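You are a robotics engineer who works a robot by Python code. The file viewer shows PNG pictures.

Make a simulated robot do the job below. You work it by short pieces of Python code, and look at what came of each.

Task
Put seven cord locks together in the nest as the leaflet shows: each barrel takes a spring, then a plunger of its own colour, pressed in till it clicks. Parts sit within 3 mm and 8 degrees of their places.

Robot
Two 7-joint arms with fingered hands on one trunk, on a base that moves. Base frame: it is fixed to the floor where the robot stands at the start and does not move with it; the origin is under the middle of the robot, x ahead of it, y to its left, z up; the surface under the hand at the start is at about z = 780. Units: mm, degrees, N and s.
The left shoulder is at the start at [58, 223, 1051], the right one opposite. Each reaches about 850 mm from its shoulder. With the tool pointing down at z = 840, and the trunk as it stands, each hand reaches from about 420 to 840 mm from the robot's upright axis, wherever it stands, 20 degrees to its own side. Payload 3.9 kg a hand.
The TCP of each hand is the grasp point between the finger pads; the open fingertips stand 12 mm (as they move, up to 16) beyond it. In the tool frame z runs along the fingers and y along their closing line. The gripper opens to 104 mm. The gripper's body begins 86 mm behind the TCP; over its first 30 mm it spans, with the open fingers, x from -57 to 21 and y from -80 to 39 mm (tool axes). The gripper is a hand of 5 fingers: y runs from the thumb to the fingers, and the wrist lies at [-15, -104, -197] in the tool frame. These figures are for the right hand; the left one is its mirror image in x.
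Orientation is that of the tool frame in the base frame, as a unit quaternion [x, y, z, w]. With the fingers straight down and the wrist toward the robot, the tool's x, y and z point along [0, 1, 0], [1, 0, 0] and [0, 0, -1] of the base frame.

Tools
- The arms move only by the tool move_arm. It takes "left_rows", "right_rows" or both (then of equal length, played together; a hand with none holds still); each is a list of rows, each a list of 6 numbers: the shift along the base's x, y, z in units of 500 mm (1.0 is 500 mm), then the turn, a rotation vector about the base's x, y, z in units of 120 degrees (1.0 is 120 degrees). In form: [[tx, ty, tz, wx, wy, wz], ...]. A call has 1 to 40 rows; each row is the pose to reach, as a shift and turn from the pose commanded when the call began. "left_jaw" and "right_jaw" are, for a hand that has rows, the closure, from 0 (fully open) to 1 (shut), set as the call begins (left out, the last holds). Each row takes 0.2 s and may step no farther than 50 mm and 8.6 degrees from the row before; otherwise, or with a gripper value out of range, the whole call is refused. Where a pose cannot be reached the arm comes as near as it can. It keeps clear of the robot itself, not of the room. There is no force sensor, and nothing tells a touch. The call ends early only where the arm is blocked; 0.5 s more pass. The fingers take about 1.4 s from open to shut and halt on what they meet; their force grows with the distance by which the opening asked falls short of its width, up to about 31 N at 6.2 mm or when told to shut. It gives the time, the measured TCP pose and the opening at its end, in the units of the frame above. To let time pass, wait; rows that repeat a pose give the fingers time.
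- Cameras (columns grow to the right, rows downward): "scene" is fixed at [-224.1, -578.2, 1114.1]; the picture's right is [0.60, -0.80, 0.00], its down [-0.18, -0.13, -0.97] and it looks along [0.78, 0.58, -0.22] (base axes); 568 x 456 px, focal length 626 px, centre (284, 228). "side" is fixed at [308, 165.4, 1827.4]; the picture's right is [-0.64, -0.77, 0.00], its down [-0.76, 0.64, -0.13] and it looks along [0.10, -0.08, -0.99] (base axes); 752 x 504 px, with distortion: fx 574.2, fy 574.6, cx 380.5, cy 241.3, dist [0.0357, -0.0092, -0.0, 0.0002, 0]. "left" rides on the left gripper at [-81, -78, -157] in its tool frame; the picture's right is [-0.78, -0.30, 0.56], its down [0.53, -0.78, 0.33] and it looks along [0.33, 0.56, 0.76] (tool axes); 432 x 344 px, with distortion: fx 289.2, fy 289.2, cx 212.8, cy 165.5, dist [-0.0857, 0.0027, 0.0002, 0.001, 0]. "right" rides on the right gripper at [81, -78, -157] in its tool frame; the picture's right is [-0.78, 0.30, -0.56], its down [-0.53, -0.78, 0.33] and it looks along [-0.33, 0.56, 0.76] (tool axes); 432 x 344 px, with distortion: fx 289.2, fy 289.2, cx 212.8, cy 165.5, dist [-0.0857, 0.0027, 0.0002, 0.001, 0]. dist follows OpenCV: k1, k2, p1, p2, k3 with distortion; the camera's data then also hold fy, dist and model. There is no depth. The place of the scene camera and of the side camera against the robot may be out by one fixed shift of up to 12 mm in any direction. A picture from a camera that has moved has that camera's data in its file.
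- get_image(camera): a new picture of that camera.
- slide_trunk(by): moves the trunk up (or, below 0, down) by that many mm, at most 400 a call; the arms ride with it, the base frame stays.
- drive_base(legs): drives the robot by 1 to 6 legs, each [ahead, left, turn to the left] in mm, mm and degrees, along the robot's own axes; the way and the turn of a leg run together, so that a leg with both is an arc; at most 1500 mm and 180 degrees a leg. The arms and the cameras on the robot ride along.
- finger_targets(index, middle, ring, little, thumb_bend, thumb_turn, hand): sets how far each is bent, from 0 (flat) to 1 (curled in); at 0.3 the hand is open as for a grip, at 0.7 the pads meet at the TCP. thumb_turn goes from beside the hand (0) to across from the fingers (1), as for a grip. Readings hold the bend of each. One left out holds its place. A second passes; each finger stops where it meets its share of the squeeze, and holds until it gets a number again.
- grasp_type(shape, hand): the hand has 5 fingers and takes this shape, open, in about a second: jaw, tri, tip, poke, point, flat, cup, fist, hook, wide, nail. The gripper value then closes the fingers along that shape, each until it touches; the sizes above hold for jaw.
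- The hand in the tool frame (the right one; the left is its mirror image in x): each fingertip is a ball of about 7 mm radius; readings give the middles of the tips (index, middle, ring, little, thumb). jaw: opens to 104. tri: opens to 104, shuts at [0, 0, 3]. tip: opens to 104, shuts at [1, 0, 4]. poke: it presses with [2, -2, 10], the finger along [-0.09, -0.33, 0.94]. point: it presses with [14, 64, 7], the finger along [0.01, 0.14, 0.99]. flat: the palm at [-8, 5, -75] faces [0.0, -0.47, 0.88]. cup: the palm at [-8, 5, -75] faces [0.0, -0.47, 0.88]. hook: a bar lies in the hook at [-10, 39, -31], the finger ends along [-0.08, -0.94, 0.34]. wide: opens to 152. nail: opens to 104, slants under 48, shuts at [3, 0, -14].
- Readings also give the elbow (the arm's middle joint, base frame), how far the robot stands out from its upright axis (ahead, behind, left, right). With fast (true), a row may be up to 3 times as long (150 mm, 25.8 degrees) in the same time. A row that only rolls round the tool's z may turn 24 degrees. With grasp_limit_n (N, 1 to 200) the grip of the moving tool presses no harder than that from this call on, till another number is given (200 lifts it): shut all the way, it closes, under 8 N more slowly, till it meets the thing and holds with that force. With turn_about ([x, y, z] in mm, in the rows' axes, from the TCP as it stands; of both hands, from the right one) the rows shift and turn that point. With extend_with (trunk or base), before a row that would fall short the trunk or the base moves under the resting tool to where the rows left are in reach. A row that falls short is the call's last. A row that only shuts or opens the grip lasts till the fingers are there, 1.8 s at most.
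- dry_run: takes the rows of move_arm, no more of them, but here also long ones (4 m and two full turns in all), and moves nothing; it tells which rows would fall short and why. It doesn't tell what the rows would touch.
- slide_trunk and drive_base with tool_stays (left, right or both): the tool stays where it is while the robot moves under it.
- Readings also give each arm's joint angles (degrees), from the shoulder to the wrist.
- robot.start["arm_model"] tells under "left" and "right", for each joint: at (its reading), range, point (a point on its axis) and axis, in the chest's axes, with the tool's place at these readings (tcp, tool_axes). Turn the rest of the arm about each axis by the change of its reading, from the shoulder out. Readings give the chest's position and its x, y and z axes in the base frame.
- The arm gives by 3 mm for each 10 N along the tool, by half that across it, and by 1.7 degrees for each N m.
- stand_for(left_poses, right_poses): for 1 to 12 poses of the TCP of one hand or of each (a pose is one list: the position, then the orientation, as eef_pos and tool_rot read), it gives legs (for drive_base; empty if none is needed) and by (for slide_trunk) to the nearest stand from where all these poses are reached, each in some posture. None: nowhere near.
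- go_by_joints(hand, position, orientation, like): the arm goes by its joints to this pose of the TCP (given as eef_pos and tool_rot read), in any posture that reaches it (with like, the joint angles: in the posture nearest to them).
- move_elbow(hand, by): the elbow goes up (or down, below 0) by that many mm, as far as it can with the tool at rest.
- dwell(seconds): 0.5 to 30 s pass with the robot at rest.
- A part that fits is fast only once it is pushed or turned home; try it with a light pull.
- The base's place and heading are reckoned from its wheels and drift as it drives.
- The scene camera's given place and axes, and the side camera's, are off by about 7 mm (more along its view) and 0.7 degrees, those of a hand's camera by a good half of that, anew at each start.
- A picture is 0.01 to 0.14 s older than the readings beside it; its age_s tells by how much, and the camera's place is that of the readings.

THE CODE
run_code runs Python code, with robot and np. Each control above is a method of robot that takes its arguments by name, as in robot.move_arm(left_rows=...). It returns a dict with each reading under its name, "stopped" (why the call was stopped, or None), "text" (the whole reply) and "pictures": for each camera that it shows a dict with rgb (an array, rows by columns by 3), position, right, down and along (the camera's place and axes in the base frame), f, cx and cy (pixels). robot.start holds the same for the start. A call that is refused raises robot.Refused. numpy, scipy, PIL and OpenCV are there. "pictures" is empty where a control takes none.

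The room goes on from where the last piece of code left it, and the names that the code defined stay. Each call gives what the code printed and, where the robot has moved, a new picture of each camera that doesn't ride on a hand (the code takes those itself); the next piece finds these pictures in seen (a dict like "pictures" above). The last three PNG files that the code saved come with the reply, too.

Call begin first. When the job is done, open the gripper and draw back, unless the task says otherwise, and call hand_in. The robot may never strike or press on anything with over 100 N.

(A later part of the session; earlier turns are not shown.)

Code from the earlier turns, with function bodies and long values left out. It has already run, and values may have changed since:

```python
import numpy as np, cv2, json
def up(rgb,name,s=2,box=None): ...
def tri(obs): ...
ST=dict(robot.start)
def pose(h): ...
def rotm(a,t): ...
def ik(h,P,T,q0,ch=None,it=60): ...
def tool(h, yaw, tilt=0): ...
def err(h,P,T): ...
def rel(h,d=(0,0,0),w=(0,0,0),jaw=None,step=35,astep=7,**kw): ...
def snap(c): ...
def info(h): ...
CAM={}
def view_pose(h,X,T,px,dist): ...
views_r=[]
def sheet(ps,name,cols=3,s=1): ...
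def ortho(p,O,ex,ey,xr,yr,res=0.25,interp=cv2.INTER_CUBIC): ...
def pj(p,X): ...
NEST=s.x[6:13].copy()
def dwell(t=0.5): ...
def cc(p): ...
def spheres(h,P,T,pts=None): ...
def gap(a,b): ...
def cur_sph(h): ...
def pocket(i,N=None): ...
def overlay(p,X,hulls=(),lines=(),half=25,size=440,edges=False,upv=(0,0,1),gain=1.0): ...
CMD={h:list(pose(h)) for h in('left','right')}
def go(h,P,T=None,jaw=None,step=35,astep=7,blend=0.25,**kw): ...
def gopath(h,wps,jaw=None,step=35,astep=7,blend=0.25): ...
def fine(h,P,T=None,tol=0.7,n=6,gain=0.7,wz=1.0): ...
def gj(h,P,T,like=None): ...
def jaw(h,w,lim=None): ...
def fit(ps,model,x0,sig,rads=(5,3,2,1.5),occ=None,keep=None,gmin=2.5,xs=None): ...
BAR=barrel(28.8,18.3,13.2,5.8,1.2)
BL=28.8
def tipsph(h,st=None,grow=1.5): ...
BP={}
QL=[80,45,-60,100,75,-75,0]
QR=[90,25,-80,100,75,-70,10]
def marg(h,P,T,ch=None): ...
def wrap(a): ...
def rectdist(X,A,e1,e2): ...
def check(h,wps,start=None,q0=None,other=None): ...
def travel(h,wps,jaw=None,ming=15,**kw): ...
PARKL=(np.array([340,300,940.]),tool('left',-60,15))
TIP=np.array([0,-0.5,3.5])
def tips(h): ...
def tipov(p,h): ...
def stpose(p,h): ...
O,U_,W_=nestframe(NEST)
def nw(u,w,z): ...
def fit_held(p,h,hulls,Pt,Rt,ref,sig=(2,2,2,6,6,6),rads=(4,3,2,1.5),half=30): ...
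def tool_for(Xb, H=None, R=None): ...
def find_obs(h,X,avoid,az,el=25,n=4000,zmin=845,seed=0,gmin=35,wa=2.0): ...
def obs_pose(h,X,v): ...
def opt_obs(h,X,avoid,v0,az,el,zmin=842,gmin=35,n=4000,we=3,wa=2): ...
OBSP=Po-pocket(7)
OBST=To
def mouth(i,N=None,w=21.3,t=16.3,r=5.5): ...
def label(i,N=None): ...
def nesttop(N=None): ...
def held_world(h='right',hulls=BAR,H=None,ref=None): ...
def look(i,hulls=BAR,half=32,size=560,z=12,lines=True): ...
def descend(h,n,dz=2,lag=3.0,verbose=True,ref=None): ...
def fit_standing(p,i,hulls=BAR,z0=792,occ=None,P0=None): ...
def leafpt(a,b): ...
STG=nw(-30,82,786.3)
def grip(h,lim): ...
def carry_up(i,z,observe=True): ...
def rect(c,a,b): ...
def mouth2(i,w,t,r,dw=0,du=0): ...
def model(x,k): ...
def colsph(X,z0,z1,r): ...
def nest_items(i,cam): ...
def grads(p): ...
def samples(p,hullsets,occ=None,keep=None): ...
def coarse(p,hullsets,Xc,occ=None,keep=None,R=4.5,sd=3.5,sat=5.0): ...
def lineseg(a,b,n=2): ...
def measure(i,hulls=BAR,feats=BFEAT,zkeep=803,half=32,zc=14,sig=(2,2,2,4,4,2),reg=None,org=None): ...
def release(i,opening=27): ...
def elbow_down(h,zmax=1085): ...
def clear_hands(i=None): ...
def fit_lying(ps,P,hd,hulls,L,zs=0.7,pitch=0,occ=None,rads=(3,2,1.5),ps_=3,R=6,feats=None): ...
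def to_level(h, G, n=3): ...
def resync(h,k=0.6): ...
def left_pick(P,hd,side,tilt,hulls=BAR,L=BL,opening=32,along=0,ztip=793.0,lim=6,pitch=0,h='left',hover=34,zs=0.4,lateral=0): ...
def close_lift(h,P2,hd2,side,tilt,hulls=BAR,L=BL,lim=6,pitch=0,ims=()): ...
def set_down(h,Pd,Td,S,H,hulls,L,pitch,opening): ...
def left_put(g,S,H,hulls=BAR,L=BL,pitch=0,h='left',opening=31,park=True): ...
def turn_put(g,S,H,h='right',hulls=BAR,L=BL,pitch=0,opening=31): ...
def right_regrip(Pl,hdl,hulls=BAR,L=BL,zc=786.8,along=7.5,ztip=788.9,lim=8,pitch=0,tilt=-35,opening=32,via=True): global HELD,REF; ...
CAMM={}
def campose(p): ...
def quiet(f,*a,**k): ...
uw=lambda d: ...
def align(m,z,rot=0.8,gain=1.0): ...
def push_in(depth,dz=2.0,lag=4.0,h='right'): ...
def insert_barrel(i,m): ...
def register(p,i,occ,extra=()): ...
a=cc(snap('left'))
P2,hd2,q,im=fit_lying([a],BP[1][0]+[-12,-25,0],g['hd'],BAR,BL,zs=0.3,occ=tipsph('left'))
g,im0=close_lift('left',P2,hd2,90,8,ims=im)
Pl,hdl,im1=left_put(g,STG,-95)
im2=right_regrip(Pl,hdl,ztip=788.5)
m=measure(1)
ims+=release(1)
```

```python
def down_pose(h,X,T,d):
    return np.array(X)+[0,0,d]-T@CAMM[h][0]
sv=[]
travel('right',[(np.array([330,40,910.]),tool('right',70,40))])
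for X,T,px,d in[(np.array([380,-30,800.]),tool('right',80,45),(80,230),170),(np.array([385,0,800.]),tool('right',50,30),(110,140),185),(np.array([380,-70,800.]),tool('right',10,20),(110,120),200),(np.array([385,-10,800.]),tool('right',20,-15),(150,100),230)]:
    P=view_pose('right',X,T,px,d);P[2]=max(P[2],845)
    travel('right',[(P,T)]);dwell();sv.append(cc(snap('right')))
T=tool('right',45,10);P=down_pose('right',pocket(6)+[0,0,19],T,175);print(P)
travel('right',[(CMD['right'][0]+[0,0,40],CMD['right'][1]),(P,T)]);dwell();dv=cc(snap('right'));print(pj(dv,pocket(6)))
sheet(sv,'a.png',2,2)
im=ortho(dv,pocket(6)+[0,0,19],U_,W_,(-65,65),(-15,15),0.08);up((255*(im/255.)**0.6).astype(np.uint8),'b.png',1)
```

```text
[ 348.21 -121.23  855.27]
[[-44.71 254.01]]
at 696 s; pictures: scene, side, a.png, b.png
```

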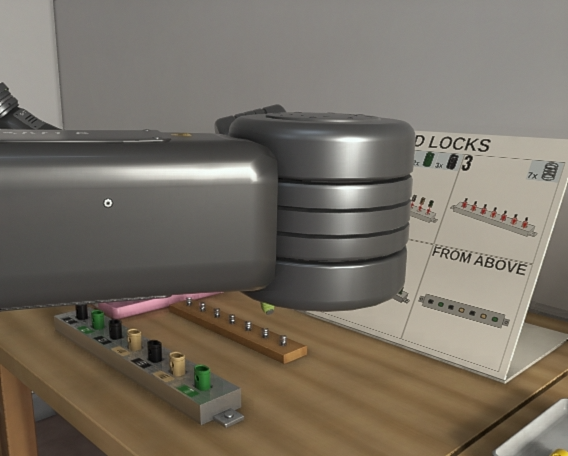

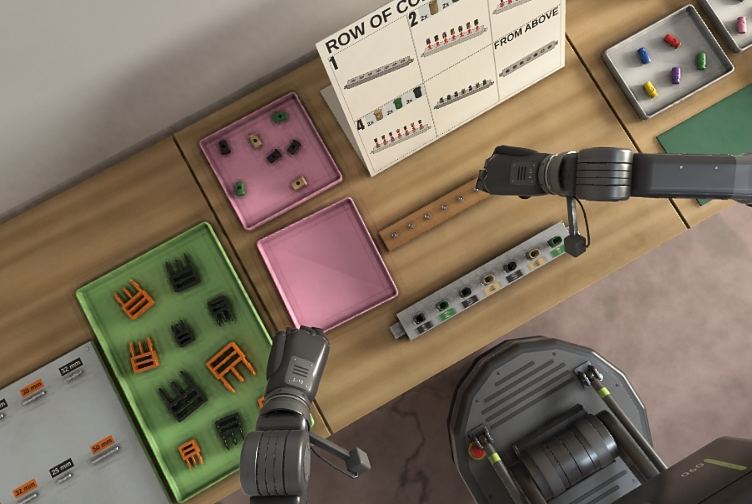

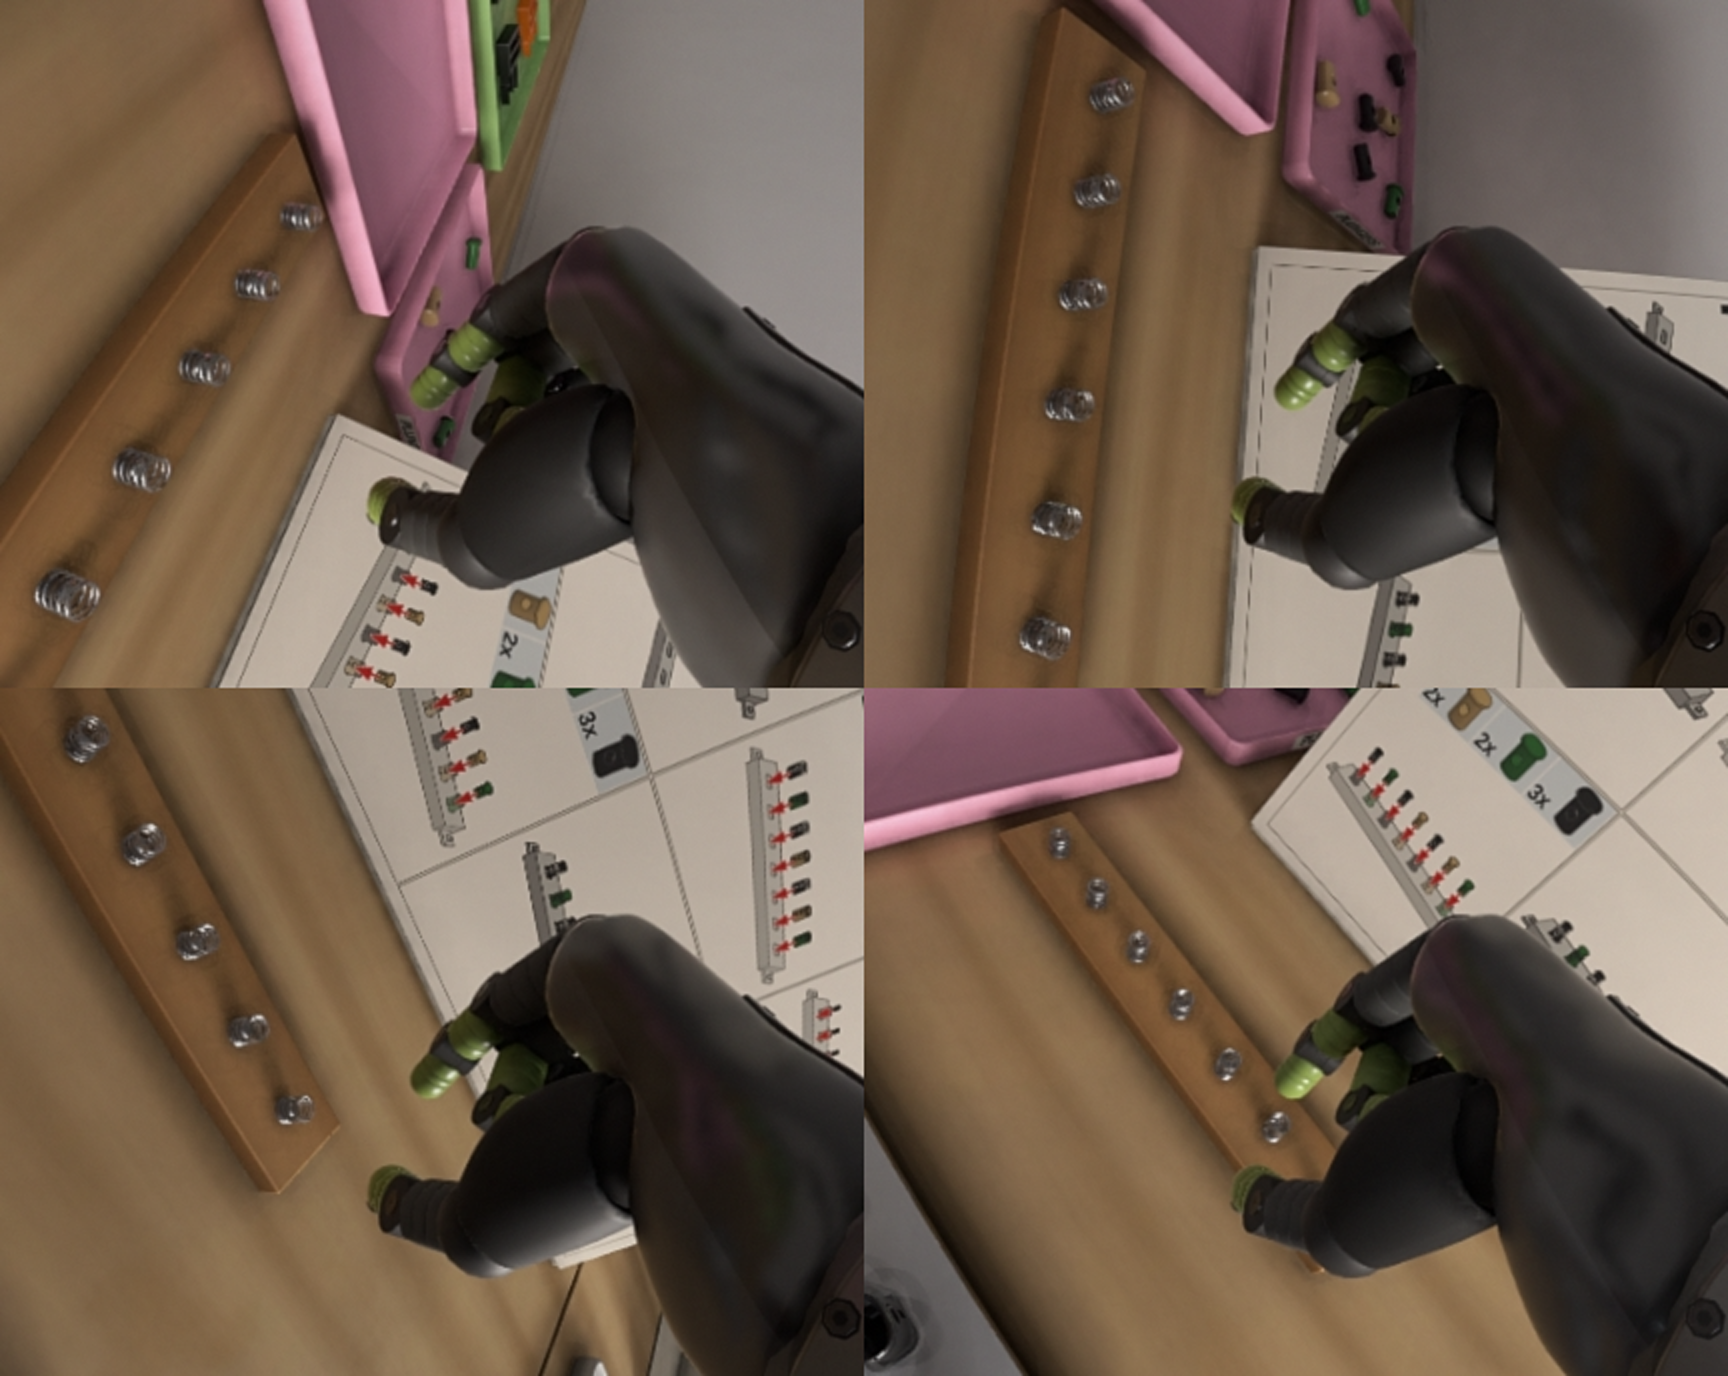

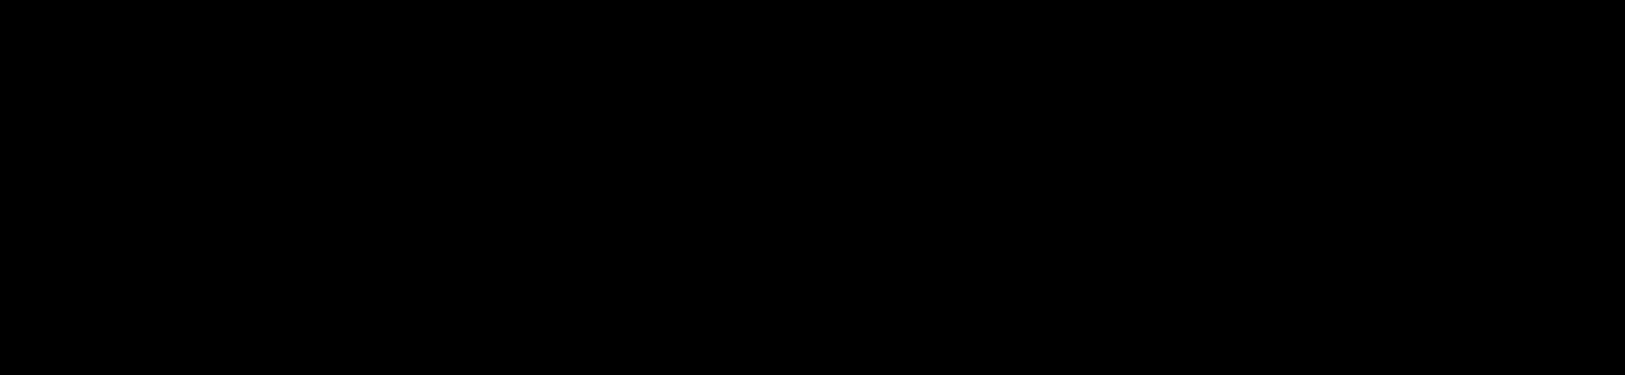

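```python
T=tool('right',45,0)@rotm([1,0,0],22);P=down_pose('right',pocket(6)+[0,0,19],T,205);print(P)
travel('right',[(P,T)]);dwell();dv=cc(snap('right'));print(pj(dv,pocket(6)))
im=ortho(dv,pocket(6)+[0,0,19],U_,W_,(-65,65),(-15,15),0.08);up((255*(im/255.)**0.6).astype(np.uint8),'b.png',1)
pts=[[(300,216),(257,284),(204,368),(141,470),(68,594)],[(1111,95),(1097,190),(1083,294),(1069,405),(1056,520),(1044,637)],[None,None,(87,738),(143,843),(198,941),(248,1029),(294,1109)],[(1060,843),(1097,893),(1138,946),(1181,1003),(1227,1063),(1276,1127)]]
offs=[(0,0),(864,0),(0,688),(864,688)];SP=[]
for j in range(7):
    obs=[(sv[k],(pts[k][j][0]-offs[k][0]-0.5)/2,(pts[k][j][1]-offs[k][1]-0.5)/2) for k in range(4) if j<len(pts[k]) and pts[k][j]]
    if len(obs)>1:X,r=tri(obs);SP.append(X);print(j+1,X,r)
SP=np.array(SP);A=np.polyfit(np.arange(6),SP,1);SP=np.array([A[1]+A[0]*j for j in range(7)]);print(SP,np.linalg.norm(A[0]))
print(tri([(sv[2],278/2,(1188-688)/2),(cc(views_r[3]),1395-1296,322)]))
sheet([overlay(p,SP[3],half=12,size=420,gain=1.2) for p in sv]+[overlay(p,SP[4],half=12,size=420,gain=1.2) for p in sv],'a.png',4)
```

```text
[ 284.07 -148.48  850.85]
[[ 86.67 169.44]]
1 [402.83  67.43 793.65] [array([-0.7, -0.2]), array([ 2.4, -0.9]), array([-0.2,  1.2])]
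2 [395.75  32.86 794.44] [array([-0.3, -0.8]), array([ 2.3, -0.7]), array([0.1, 1.5])]
3 [389.66  -1.53 794.44] [array([ 0.5, -1.3]), array([ 2.6, -0.8]), array([-0.6,  0.2]), array([0.4, 2. ])]
4 [382.42 -35.77 795.33] [array([ 1.3, -1.8]), array([ 2.7, -1. ]), array([-0.5,  0.6]), array([0.3, 2.2])]
5 [375.61 -69.64 796.  ] [array([ 1.5, -2. ]), array([ 2.9, -0.7]), array([-1. ,  0.4]), array([0.1, 2.2])]
6 [ 369.66 -103.35  795.38] [array([ 3. , -1.1]), array([-1.2,  0.2]), array([-0.2,  1.4])]
[[ 402.67   67.07  793.86]
 [ 396.     32.91  794.26]
 [ 389.33   -1.25  794.67]
 [ 382.65  -35.41  795.08]
 [ 375.98  -69.57  795.49]
 [ 369.31 -103.73  795.89]
 [ 362.64 -137.89  796.3 ]] 34.80737146610999
(array([ 336.21, -149.86,  804.38]), [array([5.1, 1.6]), array([-1.3, -3.7])])
at 698 s; pictures: scene, side, b.png, a.png
```

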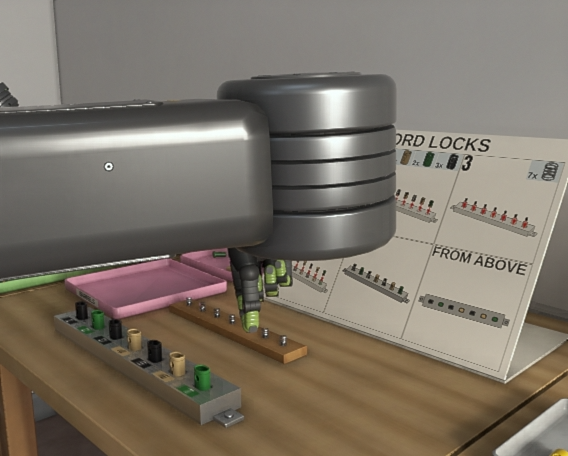

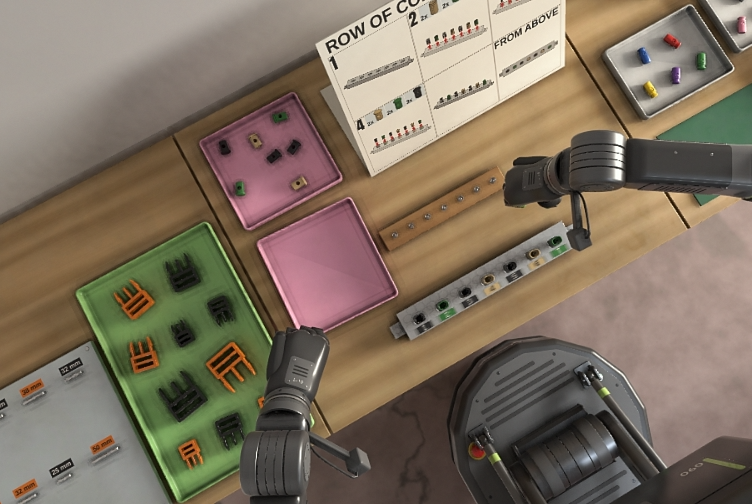

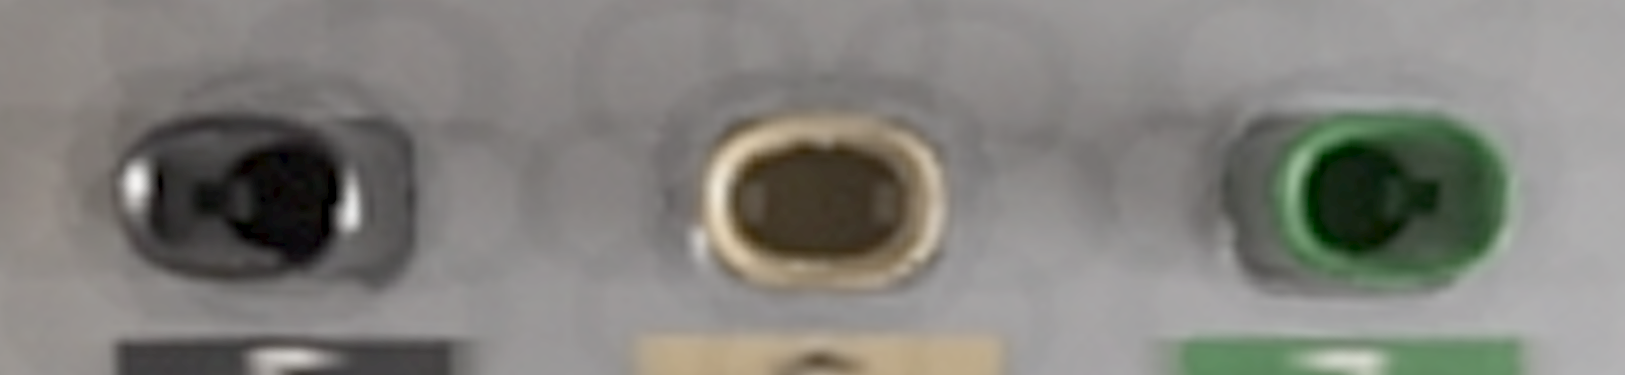

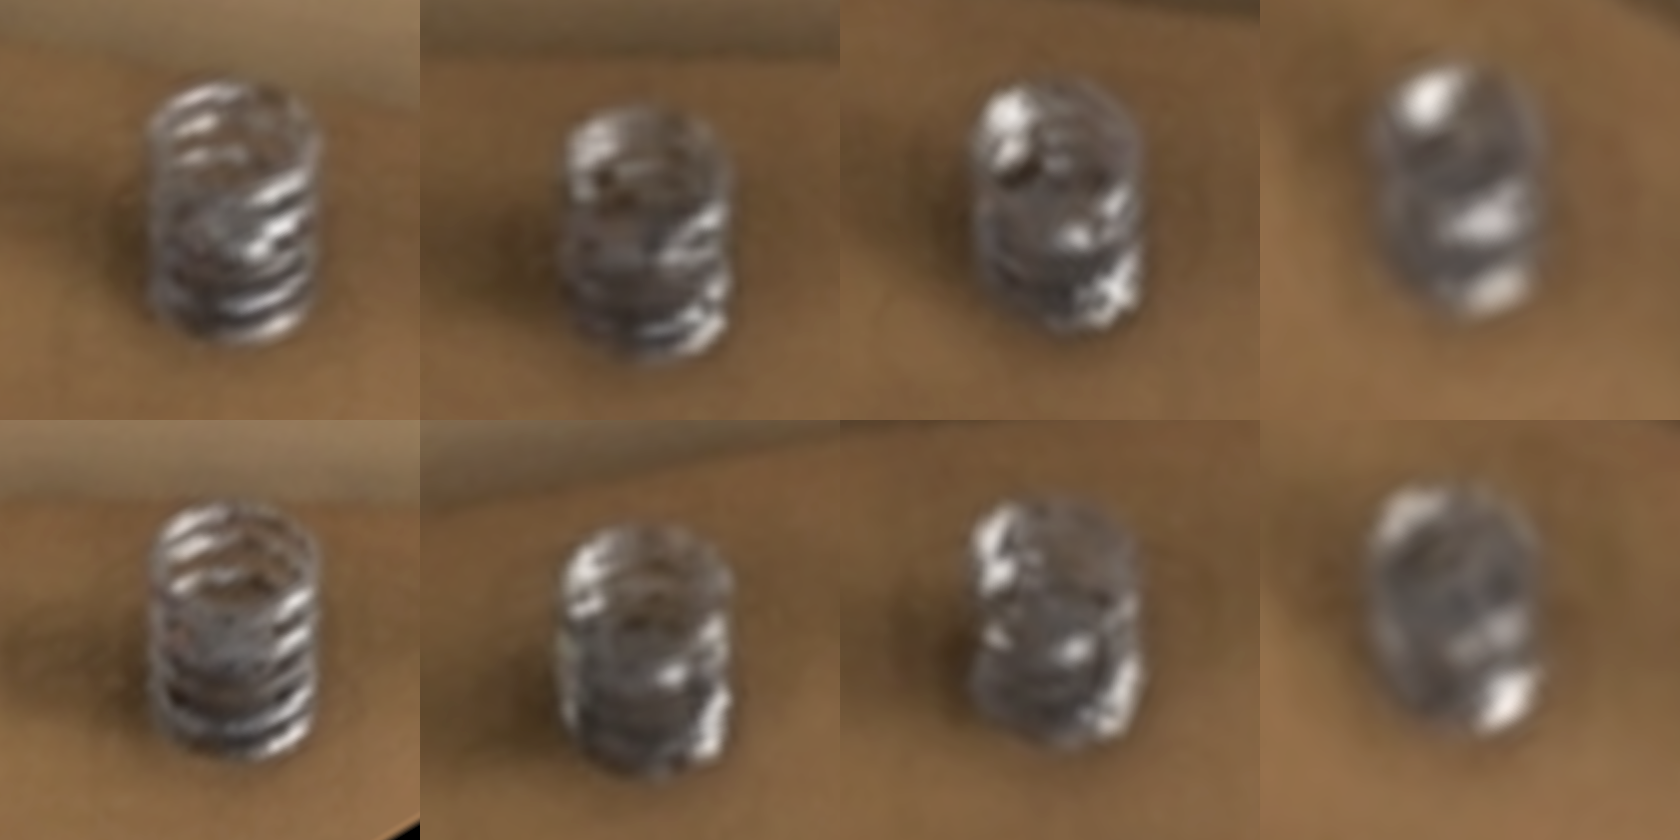

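```python
c24=np.linspace(0,2*np.pi,24,endpoint=False)
def spring(D=9.4,H=11.7): return [np.vstack([np.c_[D/2*np.cos(c24),D/2*np.sin(c24),np.full(24,z)] for z in(0,H)])]
for j in(2,3,4):
    ps=[dict(p) for p in sv[:3]]
    def model(x,k): return [spring(x[3],x[4])[0]+x[:3]-[0,0,x[4]/2]+x[5+3*k:8+3*k]]
    x,q=fit(ps,model,np.r_[SP[j],9.4,11.7,np.zeros(9)],[2,2,2,1,2]+[0.8]*9,rads=(4,2.5,1.5));print(x[:5],x[5:].round(1),q['n'],q['med'])
sheet([overlay(p,x[:3],model(x,k),half=12,size=420,gain=1.2,edges=True) for k,p in enumerate(ps)],'a.png',3)
for tilt in(0,-10,-20):
    TS=tool('right',NEST[3],tilt)
    for i in(1,4,7):
        P=pocket(i)+[0,0,32];q,e,m_,pts=ik('right',P,TS,QR,None,50)
        ql,el,ml,ptl=ik('left',pocket(i)+OBSP+[0,0,10],OBST,QL,None,50)
        print(tilt,i,round(e),round(m_),q.round(),pts[3].round(),'gap',round(gap(spheres('right',P,TS,pts),spheres('left',pocket(i)+OBSP+[0,0,10],OBST,ptl))))
```

```text
[388.92  -2.03 794.49   9.54  11.65] [ 0.4 -0.3  0.4 -0.9 -0.1 -0.7  0.4  0.3  0.3] 104 0.13
[382.33 -36.22 794.71   9.51  11.54] [ 0.2 -0.5  0.4 -0.7 -0.  -0.8  0.5  0.4  0.4] 109 0.12
[375.93 -70.32 794.85   9.62  11.16] [ 0.2 -0.6  0.1 -0.7  0.2 -0.7  0.5  0.2  0.4] 112 0.17
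0 1 0 11 [100. -12. -95.  84.  54. -90.  98.] [ 110. -168. 1056.] gap 12
0 4 0 26 [102.  12. -97. 110.  53. -89. 100.] [  94. -304. 1066.] gap 12
0 7 0 19 [ 95.  39. -91. 125.  49. -88.  88.] [  14. -431. 1037.] gap 12
-10 1 0 18 [ 94.  -5. -90.  91.  47. -87. 102.] [ 110. -203. 1025.] gap 19
-10 4 0 28 [ 93.  19. -89. 114.  46. -87. 100.] [  78. -338. 1020.] gap 19
-10 7 0 17 [ 86.  45. -81. 127.  46. -81.  87.] [ -18. -454. 1002.] gap 19
-20 1 0 23 [ 86.  -0. -85.  97.  38. -84. 103.] [ 102. -233.  983.] gap 29
-20 4 0 26 [ 83.  24. -81. 118.  40. -82.  99.] [  55. -364.  974.] gap 29
-20 7 0 15 [ 77.  51. -74. 129.  46. -72.  86.] [ -52. -472.  977.] gap 29
at 698 s; pictures: a.png
```

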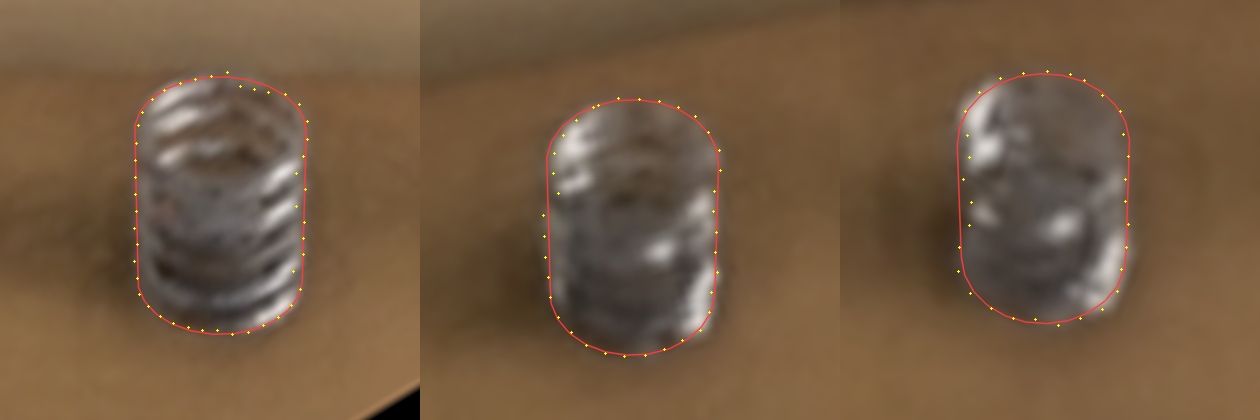

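```python
SPR=spring(9.4,11.5);SH=11.5;SP[:,2]=795.0;SP[:,:2]+=[-0.3,-0.6]
TS=tool('right',NEST[3],-18)
av=[]
for i in(1,4,7):
    for dz in(28,50):
        P=pocket(i)+[0,0,dz];q,e,m_,pts=ik('right',P,TS,QR,None,50);av.append(spheres('right',P,TS,pts)-np.r_[pocket(i)-pocket(4),0])
av=np.vstack(av)
X=pocket(4)+[0,0,22]
best=None
for v0 in([-102,45,-29,381,45,160],[-125,60,-25,360,60,190],[-130,45,-35,360,60,190]):
    v,b_=opt_obs('left',X,av,v0,86,19,zmin=848,gmin=30,n=2500,wa=3);print(v,b_)
    if best is None or b_[0]<best[1][0]:best=(v,b_)
Po,To=obs_pose('left',X,best[0]);OBS2P=Po-pocket(4);OBS2T=To
for i in range(1,8):
    q,e,m_,pts=ik('left',pocket(i)+OBS2P,To,QL,None,50);P=pocket(i)+[0,0,30];qr,er,mr,ptr=ik('right',P,TS,QR,None,50)
    print(i,round(e),round(m_),q.round(),round(gap(spheres('left',pocket(i)+OBS2P,To,pts),spheres('right',P,TS,ptr))))
def fit_spring(p,X,occ,R=3.5):
    H=SPR[0]+X-[0,0,SH/2];d=coarse(p,[[H]],X,occ,None,R=R)
    n=X-p['position'];d=d-n*d[2]/n[2]
    model=lambda x,k:[SPR[0]+x-[0,0,SH/2]];p=dict(p)
    x,q=fit([p],model,X,[2,2,0.2],rads=(2,1.5),occ=occ,xs=X+d,gmin=1.8)
    return x,q,overlay(p,x,model(x,0),tipov(p,'right') if p['cam']=='right' else (),half=22,size=520,gain=1.2,edges=True)
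j=6
G=SP[j]+[0,0,4.0]-TS@TIP
print(travel('right',[(G+[0,-12,60],TS),(G+[0,-12,17],TS)],jaw=1-24/104));dwell();info('right')
a=cc(snap('right'));x,q,im=fit_spring(a,SP[j],tipsph('right'));print(x,x-SP[j],q);sheet([im],'a.png',1,1.3)
```

```text
[-113.48   41.79  -34.05  384.71   50.31  166.83] (np.float64(167.95453296681953), np.float64(85.9127807300455), np.float64(18.71270344293733))
[-113.05   41.7   -33.78  384.37   48.3   167.89] (np.float64(168.59886130711783), np.float64(86.03019595673459), np.float64(18.79407591790289))
[-113.49   42.35  -33.82  383.24   46.69  167.14] (np.float64(169.37940240419243), np.float64(85.95023161429792), np.float64(18.302276819599086))
1 0 47 [  46.   40.  -19.   81.  117.  -67. -100.] 34
2 0 49 [ 47.  38. -24.  86. 115. -60. -97.] 34
3 0 51 [ 49.  37. -30.  89. 113. -54. -93.] 34
4 0 54 [ 52.  34. -37.  90. 110. -47. -90.] 34
5 0 53 [ 56.  31. -44.  91. 106. -41. -86.] 34
6 0 51 [ 60.  28. -51.  90. 103. -35. -82.] 34
7 0 47 [ 65.  24. -59.  88. 101. -28. -77.] 34
{'hand': 330, 'leaf': 89, 'low': 126, 'marg': 43, 'ikerr': 0, 'cam': 308}
right pos [362.1, -153.1, 819.1] q [92.5, 35.5, -90.2, 92.6, 56.4, -54.7, 74.0] w 23.2 tips [-0.1, 19.3, 4.5] [-0.1, -19.9, 3.1] elbow [23.8, -416.0, 1024.8]
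[ 362.47 -137.03  795.  ] [ 0.13  1.46 -0.  ] {'n': 26, 'med': 0.32, 'sd': array([0.18, 0.15, 0.2 ])}
at 702 s; pictures: scene, side, a.png
```

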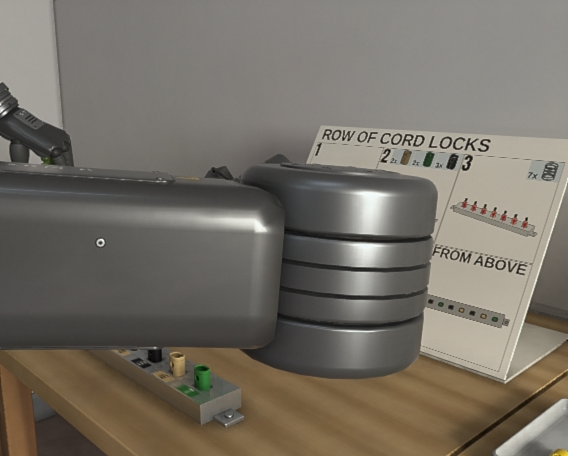

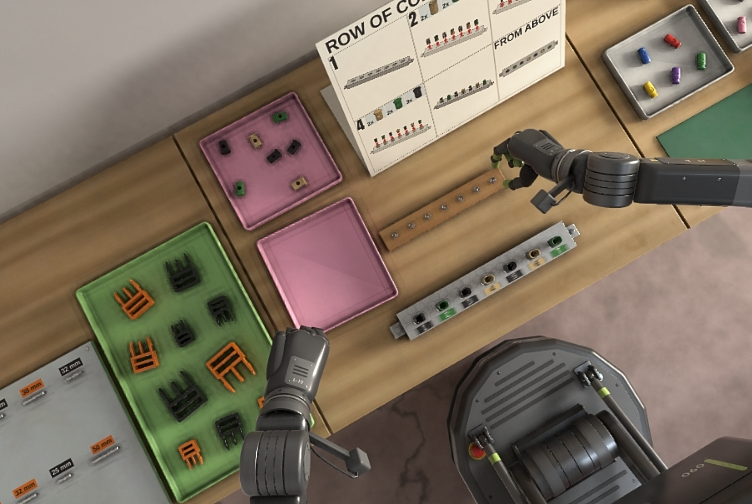

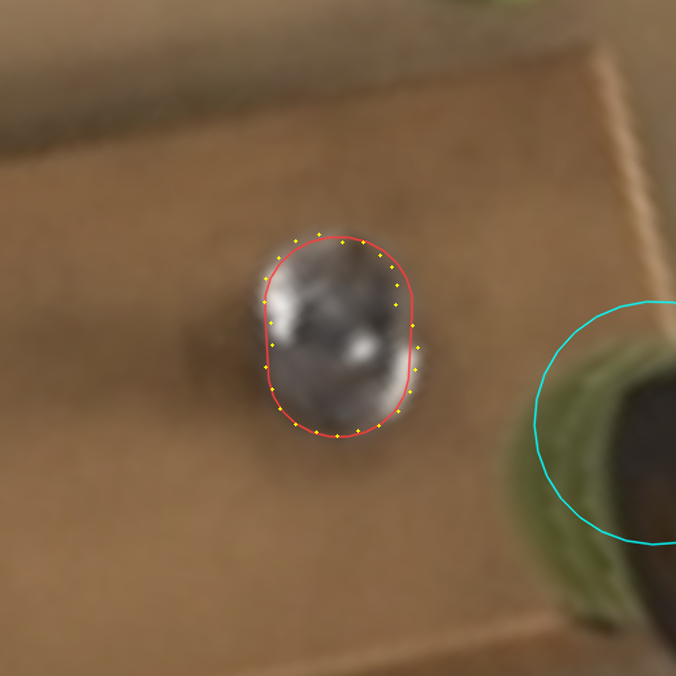

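```python
def cam_tcp(p):
    return campose(p)[0]
def spring_approach(j,ztip=799.3):
    G=SP[j]+[0,0,4.0]-TS@TIP
    a=cc(snap('right'));x,q,im=fit_spring(a,SP[j],tipsph('right'));ims=[im]
    if np.linalg.norm(x-SP[j])>4 or q['n']<15: sheet(ims,'a.png',1);raise RuntimeError('spring fit')
    G=np.r_[x[:2],ztip]-TS@TIP;now=0.5*(cam_tcp(a)+pose('right')[0]);now[:2]=cam_tcp(a)[:2]
    d=G-now;w=err('right',G,TS)[1]
    rel('right',np.r_[d[:2],d[2]+9],w if np.linalg.norm(w)>0.6 else (0,0,0),step=8);rel('right',[0,0,-9],step=3);dwell()
    for k in range(3):
        a=cc(snap('right'));x,q,im=fit_spring(a,x,tipsph('right',grow=1),R=2.5);ims.append(im)
        G=np.r_[x[:2],ztip]-TS@TIP;d=G-cam_tcp(a);d[2]=G[2]-0.5*(cam_tcp(a)[2]+pose('right')[0][2]);print('off',uw(d),q['n'],q['med'])
        if abs(d@U_)<0.7 and abs(d@W_)<1.0 and abs(d[2])<1.0:break
        rel('right',d*[0.8,0.8,0.6]);dwell()
    return x,ims
x,ims=spring_approach(6)
grip('right',4);info('right');a=cc(snap('right'))
sheet(ims[-1:]+[overlay(a,x,[SPR[0]+x-[0,0,SH/2]],half=22,size=520,gain=1.2,upv=W_),overlay(a,x,half=22,size=520,gain=1.2,upv=W_)],'a.png',3,1.1)
```

```text
off [ 0.6  0.2 -0.2] 28 0.25
right pos [364.3, -137.0, 803.0] q [91.8, 33.2, -91.8, 91.4, 54.3, -53.7, 76.5] w 17.1 tips [0.0, 18.6, 5.2] [-0.1, -19.9, 3.1] elbow [32.0, -405.7, 1019.4]
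at 706 s; pictures: scene, side, a.png
```

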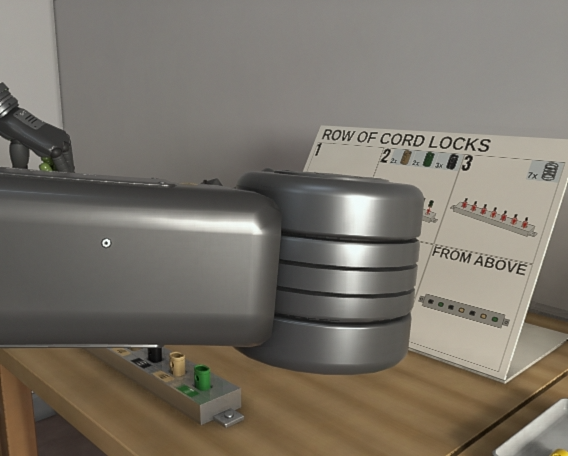

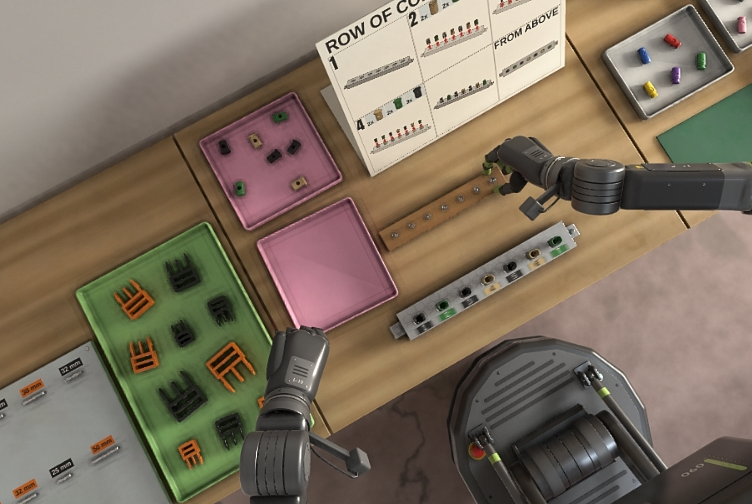

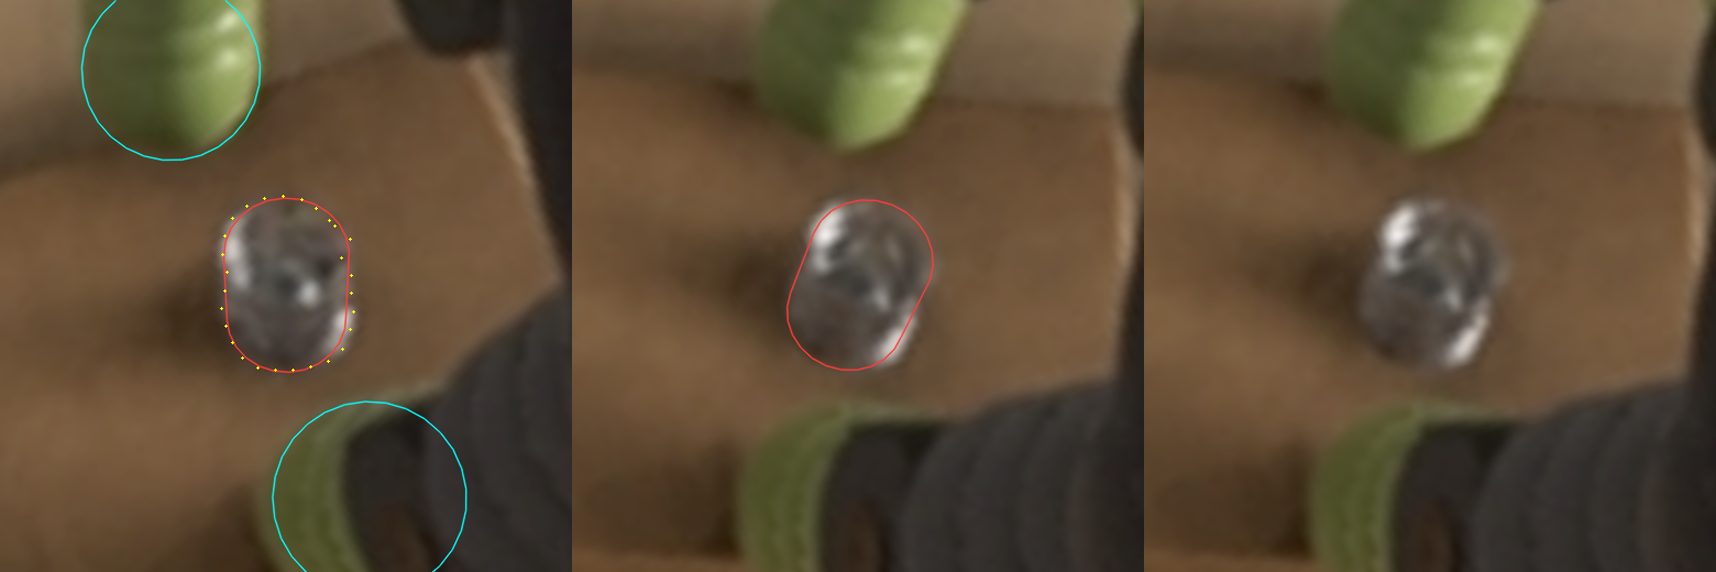

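```python
for k in range(3):
    dwell(1.5);info('right');print(ST['right_bend'])
a=cc(snap('right'))
sheet([overlay(a,x,[SPR[0]+x-[0,0,SH/2]],half=30,size=520,gain=1.2,upv=W_)],'a.png',1,1.1)
```

```text
right pos [364.4, -137.1, 803.0] q [91.8, 33.2, -91.8, 91.4, 54.3, -53.7, 76.5] w 17.1 tips [0.0, 18.6, 5.2] [-0.1, -19.9, 3.1] elbow [32.0, -405.7, 1019.4]
[0.6, 0.98, 0.99, 1.0, 0.62, 1.0]
right pos [364.4, -137.1, 803.0] q [91.8, 33.2, -91.8, 91.4, 54.3, -53.7, 76.5] w 17.1 tips [0.0, 18.6, 5.2] [-0.1, -19.9, 3.1] elbow [32.0, -405.7, 1019.4]
[0.6, 0.98, 0.99, 1.0, 0.62, 1.0]
right pos [364.4, -137.1, 803.0] q [91.8, 33.2, -91.8, 91.4, 54.3, -53.7, 76.5] w 17.1 tips [0.0, 18.6, 5.2] [-0.1, -19.9, 3.1] elbow [32.0, -405.7, 1019.4]
[0.6, 0.98, 0.99, 1.0, 0.62, 1.0]
at 711 s; pictures: scene, side, a.png
```

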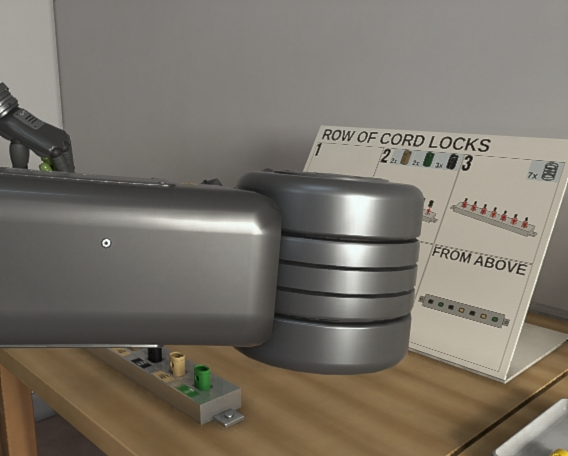

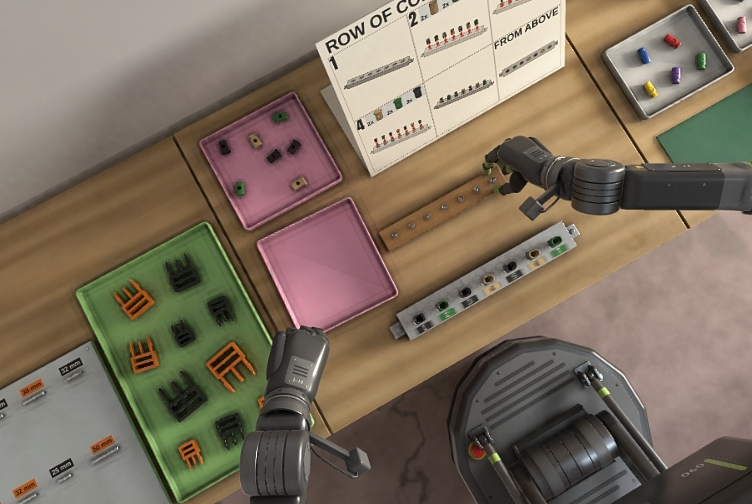

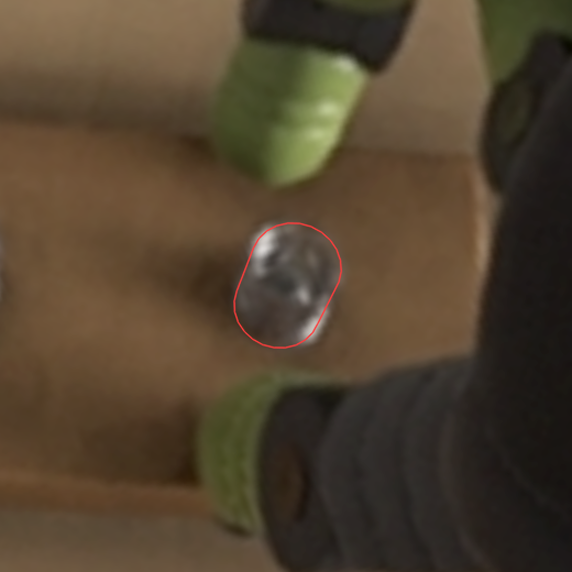

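```python
print(CMD['right'][0])
rel('right',[0,0,1.5]);dwell(1.5);info('right');print(tips('right'))
a=cc(snap('right'))
sheet([overlay(a,x,[SPR[0]+x-[0,0,SH/2]],half=30,size=520,gain=1.2,upv=W_)],'a.png',1,1.1)
```

```text
[ 364.43 -137.3   803.92]
right pos [365.3, -137.8, 803.5] q [91.9, 33.1, -91.8, 91.4, 54.4, -53.8, 76.5] w 17.0 tips [-0.2, 17.2, 4.4] [-0.1, -19.9, 3.1] elbow [32.0, -405.7, 1019.4]
[[ 382.42 -139.82  799.27]
 [ 345.9  -133.3   800.5 ]]
at 713 s; pictures: scene, side, a.png
```

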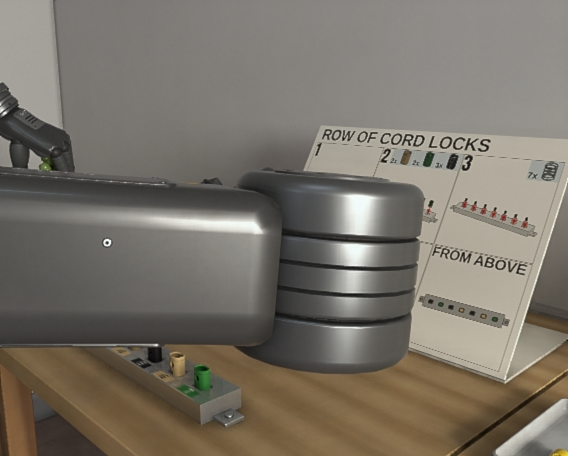

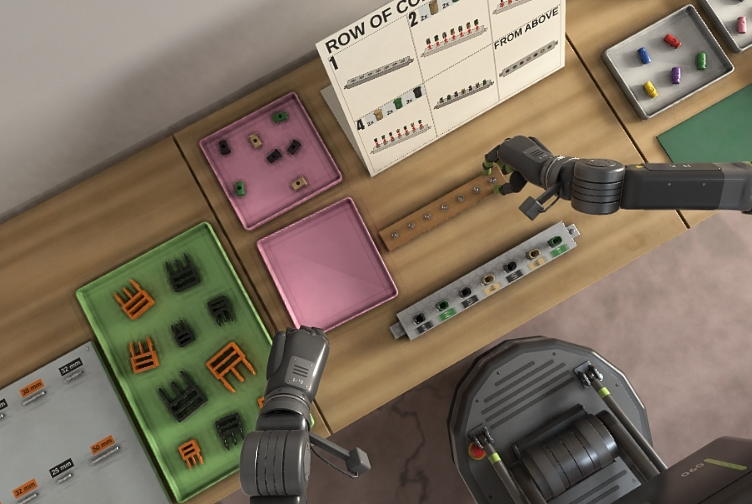

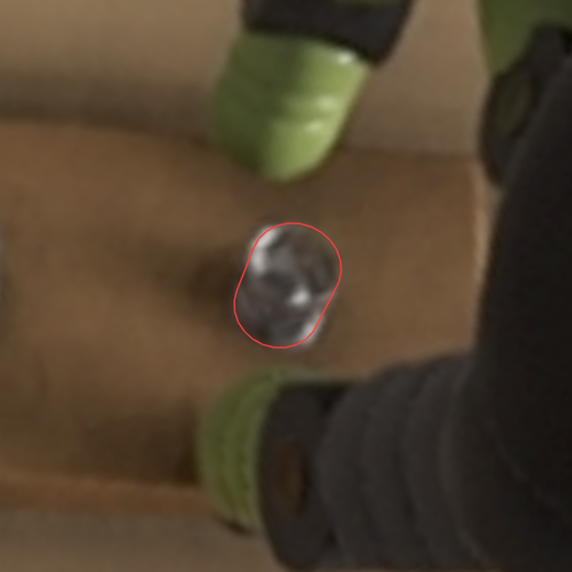

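```python
jaw('right',26,8);dwell();rel('right',[0,0,16],step=5);info('right')
grip('right',4);info('right');dwell(1);info('right')
jaw('right',18,8);dwell();info('right')
X=np.r_[x[:2],800.]
avs=np.vstack([cur_sph('right'),spheres('right',*[CMD['right'][0]-[0,0,18],TS])])
best=None
for v0 in([-113,42,-34,384,50,200],[-90,50,-30,360,60,220],[-70,40,-30,360,60,230]):
    v,b_=opt_obs('left',X,avs,v0,90,14,zmin=838,gmin=35,n=2500,wa=1.5,we=5);print(v,b_)
    if best is None or b_[0]<best[1][0]:best=(v,b_)
Po,To=obs_pose('left',X,best[0]);print(Po,Po+To@CAMM['left'][0],check('left',[(Po+[-20,100,55],To),(Po,To)]))
```

```text
right pos [364.4, -137.2, 820.0] q [93.2, 33.3, -90.9, 92.0, 55.9, -55.3, 75.8] w 25.7 tips [0.3, 19.7, 4.1] [-0.2, -21.4, 3.0] elbow [32.2, -406.5, 1026.4]
right pos [363.7, -135.5, 820.2] q [93.2, 33.3, -90.8, 92.0, 56.0, -55.4, 75.8] w 0.1 tips [1.2, 5.8, 3.9] [-0.4, -5.5, 4.0] elbow [32.2, -406.5, 1026.4]
right pos [363.7, -135.4, 820.2] q [93.2, 33.3, -90.8, 92.0, 56.0, -55.4, 75.8] w 0.1 tips [1.8, 3.7, 4.2] [-0.9, -6.7, 4.1] elbow [32.2, -406.5, 1026.4]
right pos [363.7, -135.5, 820.2] q [93.2, 33.3, -90.8, 92.0, 56.0, -55.4, 75.8] w 16.1 tips [0.2, 14.7, 3.0] [-0.1, -17.1, 3.1] elbow [32.2, -406.5, 1026.4]
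[-104.66   51.72  -27.92  380.18   45.52  189.09] (np.float64(238.4855932543966), np.float64(102.9177988543357), np.float64(20.003987545511354))
[-111.69   46.26  -34.43  378.32   84.22  202.5 ] (np.float64(234.69356889857173), np.float64(96.60930028921665), np.float64(18.451109940659926))
[-98.32  47.63 -30.34 381.85  47.3  190.13] (np.float64(243.034064781094), np.float64(105.9481451186116), np.float64(19.719535972975322))
[465.53 -97.13 867.84] [340.86  50.98 864.12] {'hand': 37, 'leaf': 45, 'low': 38, 'marg': 36, 'ikerr': 0, 'cam': 936}
at 722 s; pictures: scene, side
```

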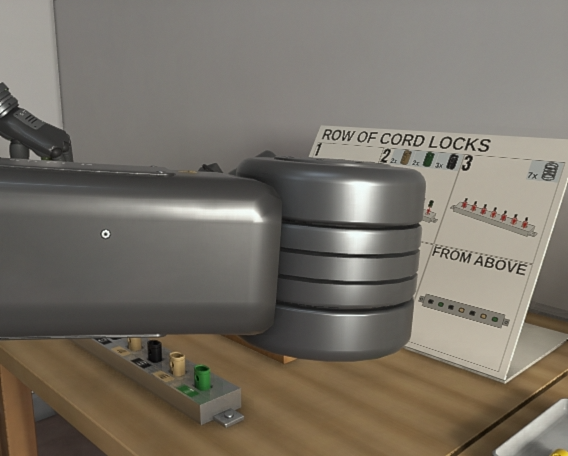

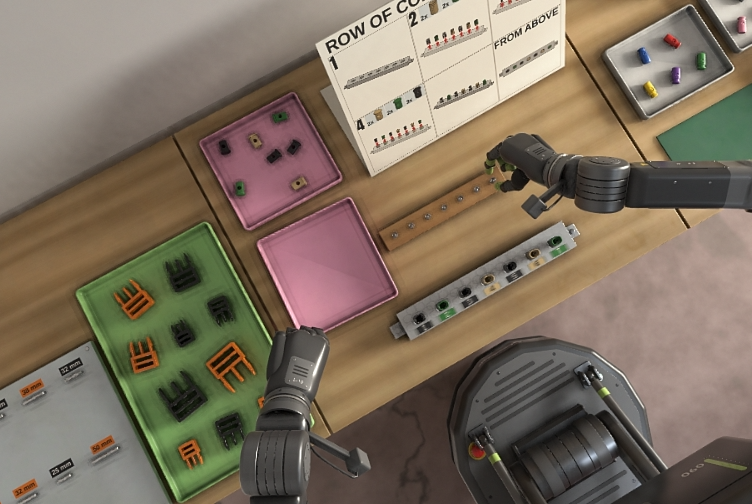

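```python
travel('left',[(Po+[-20,100,55],To),(Po,To)]);dwell()
rel('right',[0,0,-12],step=4);dwell();info('right');print(tips('right'))
b=cc(snap('left'));a=cc(snap('right'))
X=np.r_[x[:2],798.]
sheet([overlay(b,X,[SPR[0]+x-[0,0,SH/2]],tipov(b,'right'),half=30,size=750,gain=1.2),overlay(b,X,half=30,size=750,gain=1.2)],'a.png',2,1)
```

```text
right pos [364.2, -138.6, 810.6] q [92.1, 33.3, -91.1, 92.1, 54.5, -54.7, 76.5] w 16.1 tips [0.2, 14.7, 3.0] [-0.1, -17.1, 3.1] elbow [32.8, -406.6, 1020.1]
[[ 378.86 -140.21  807.84]
 [ 347.56 -134.6   807.58]]
at 728 s; pictures: scene, side, a.png
```

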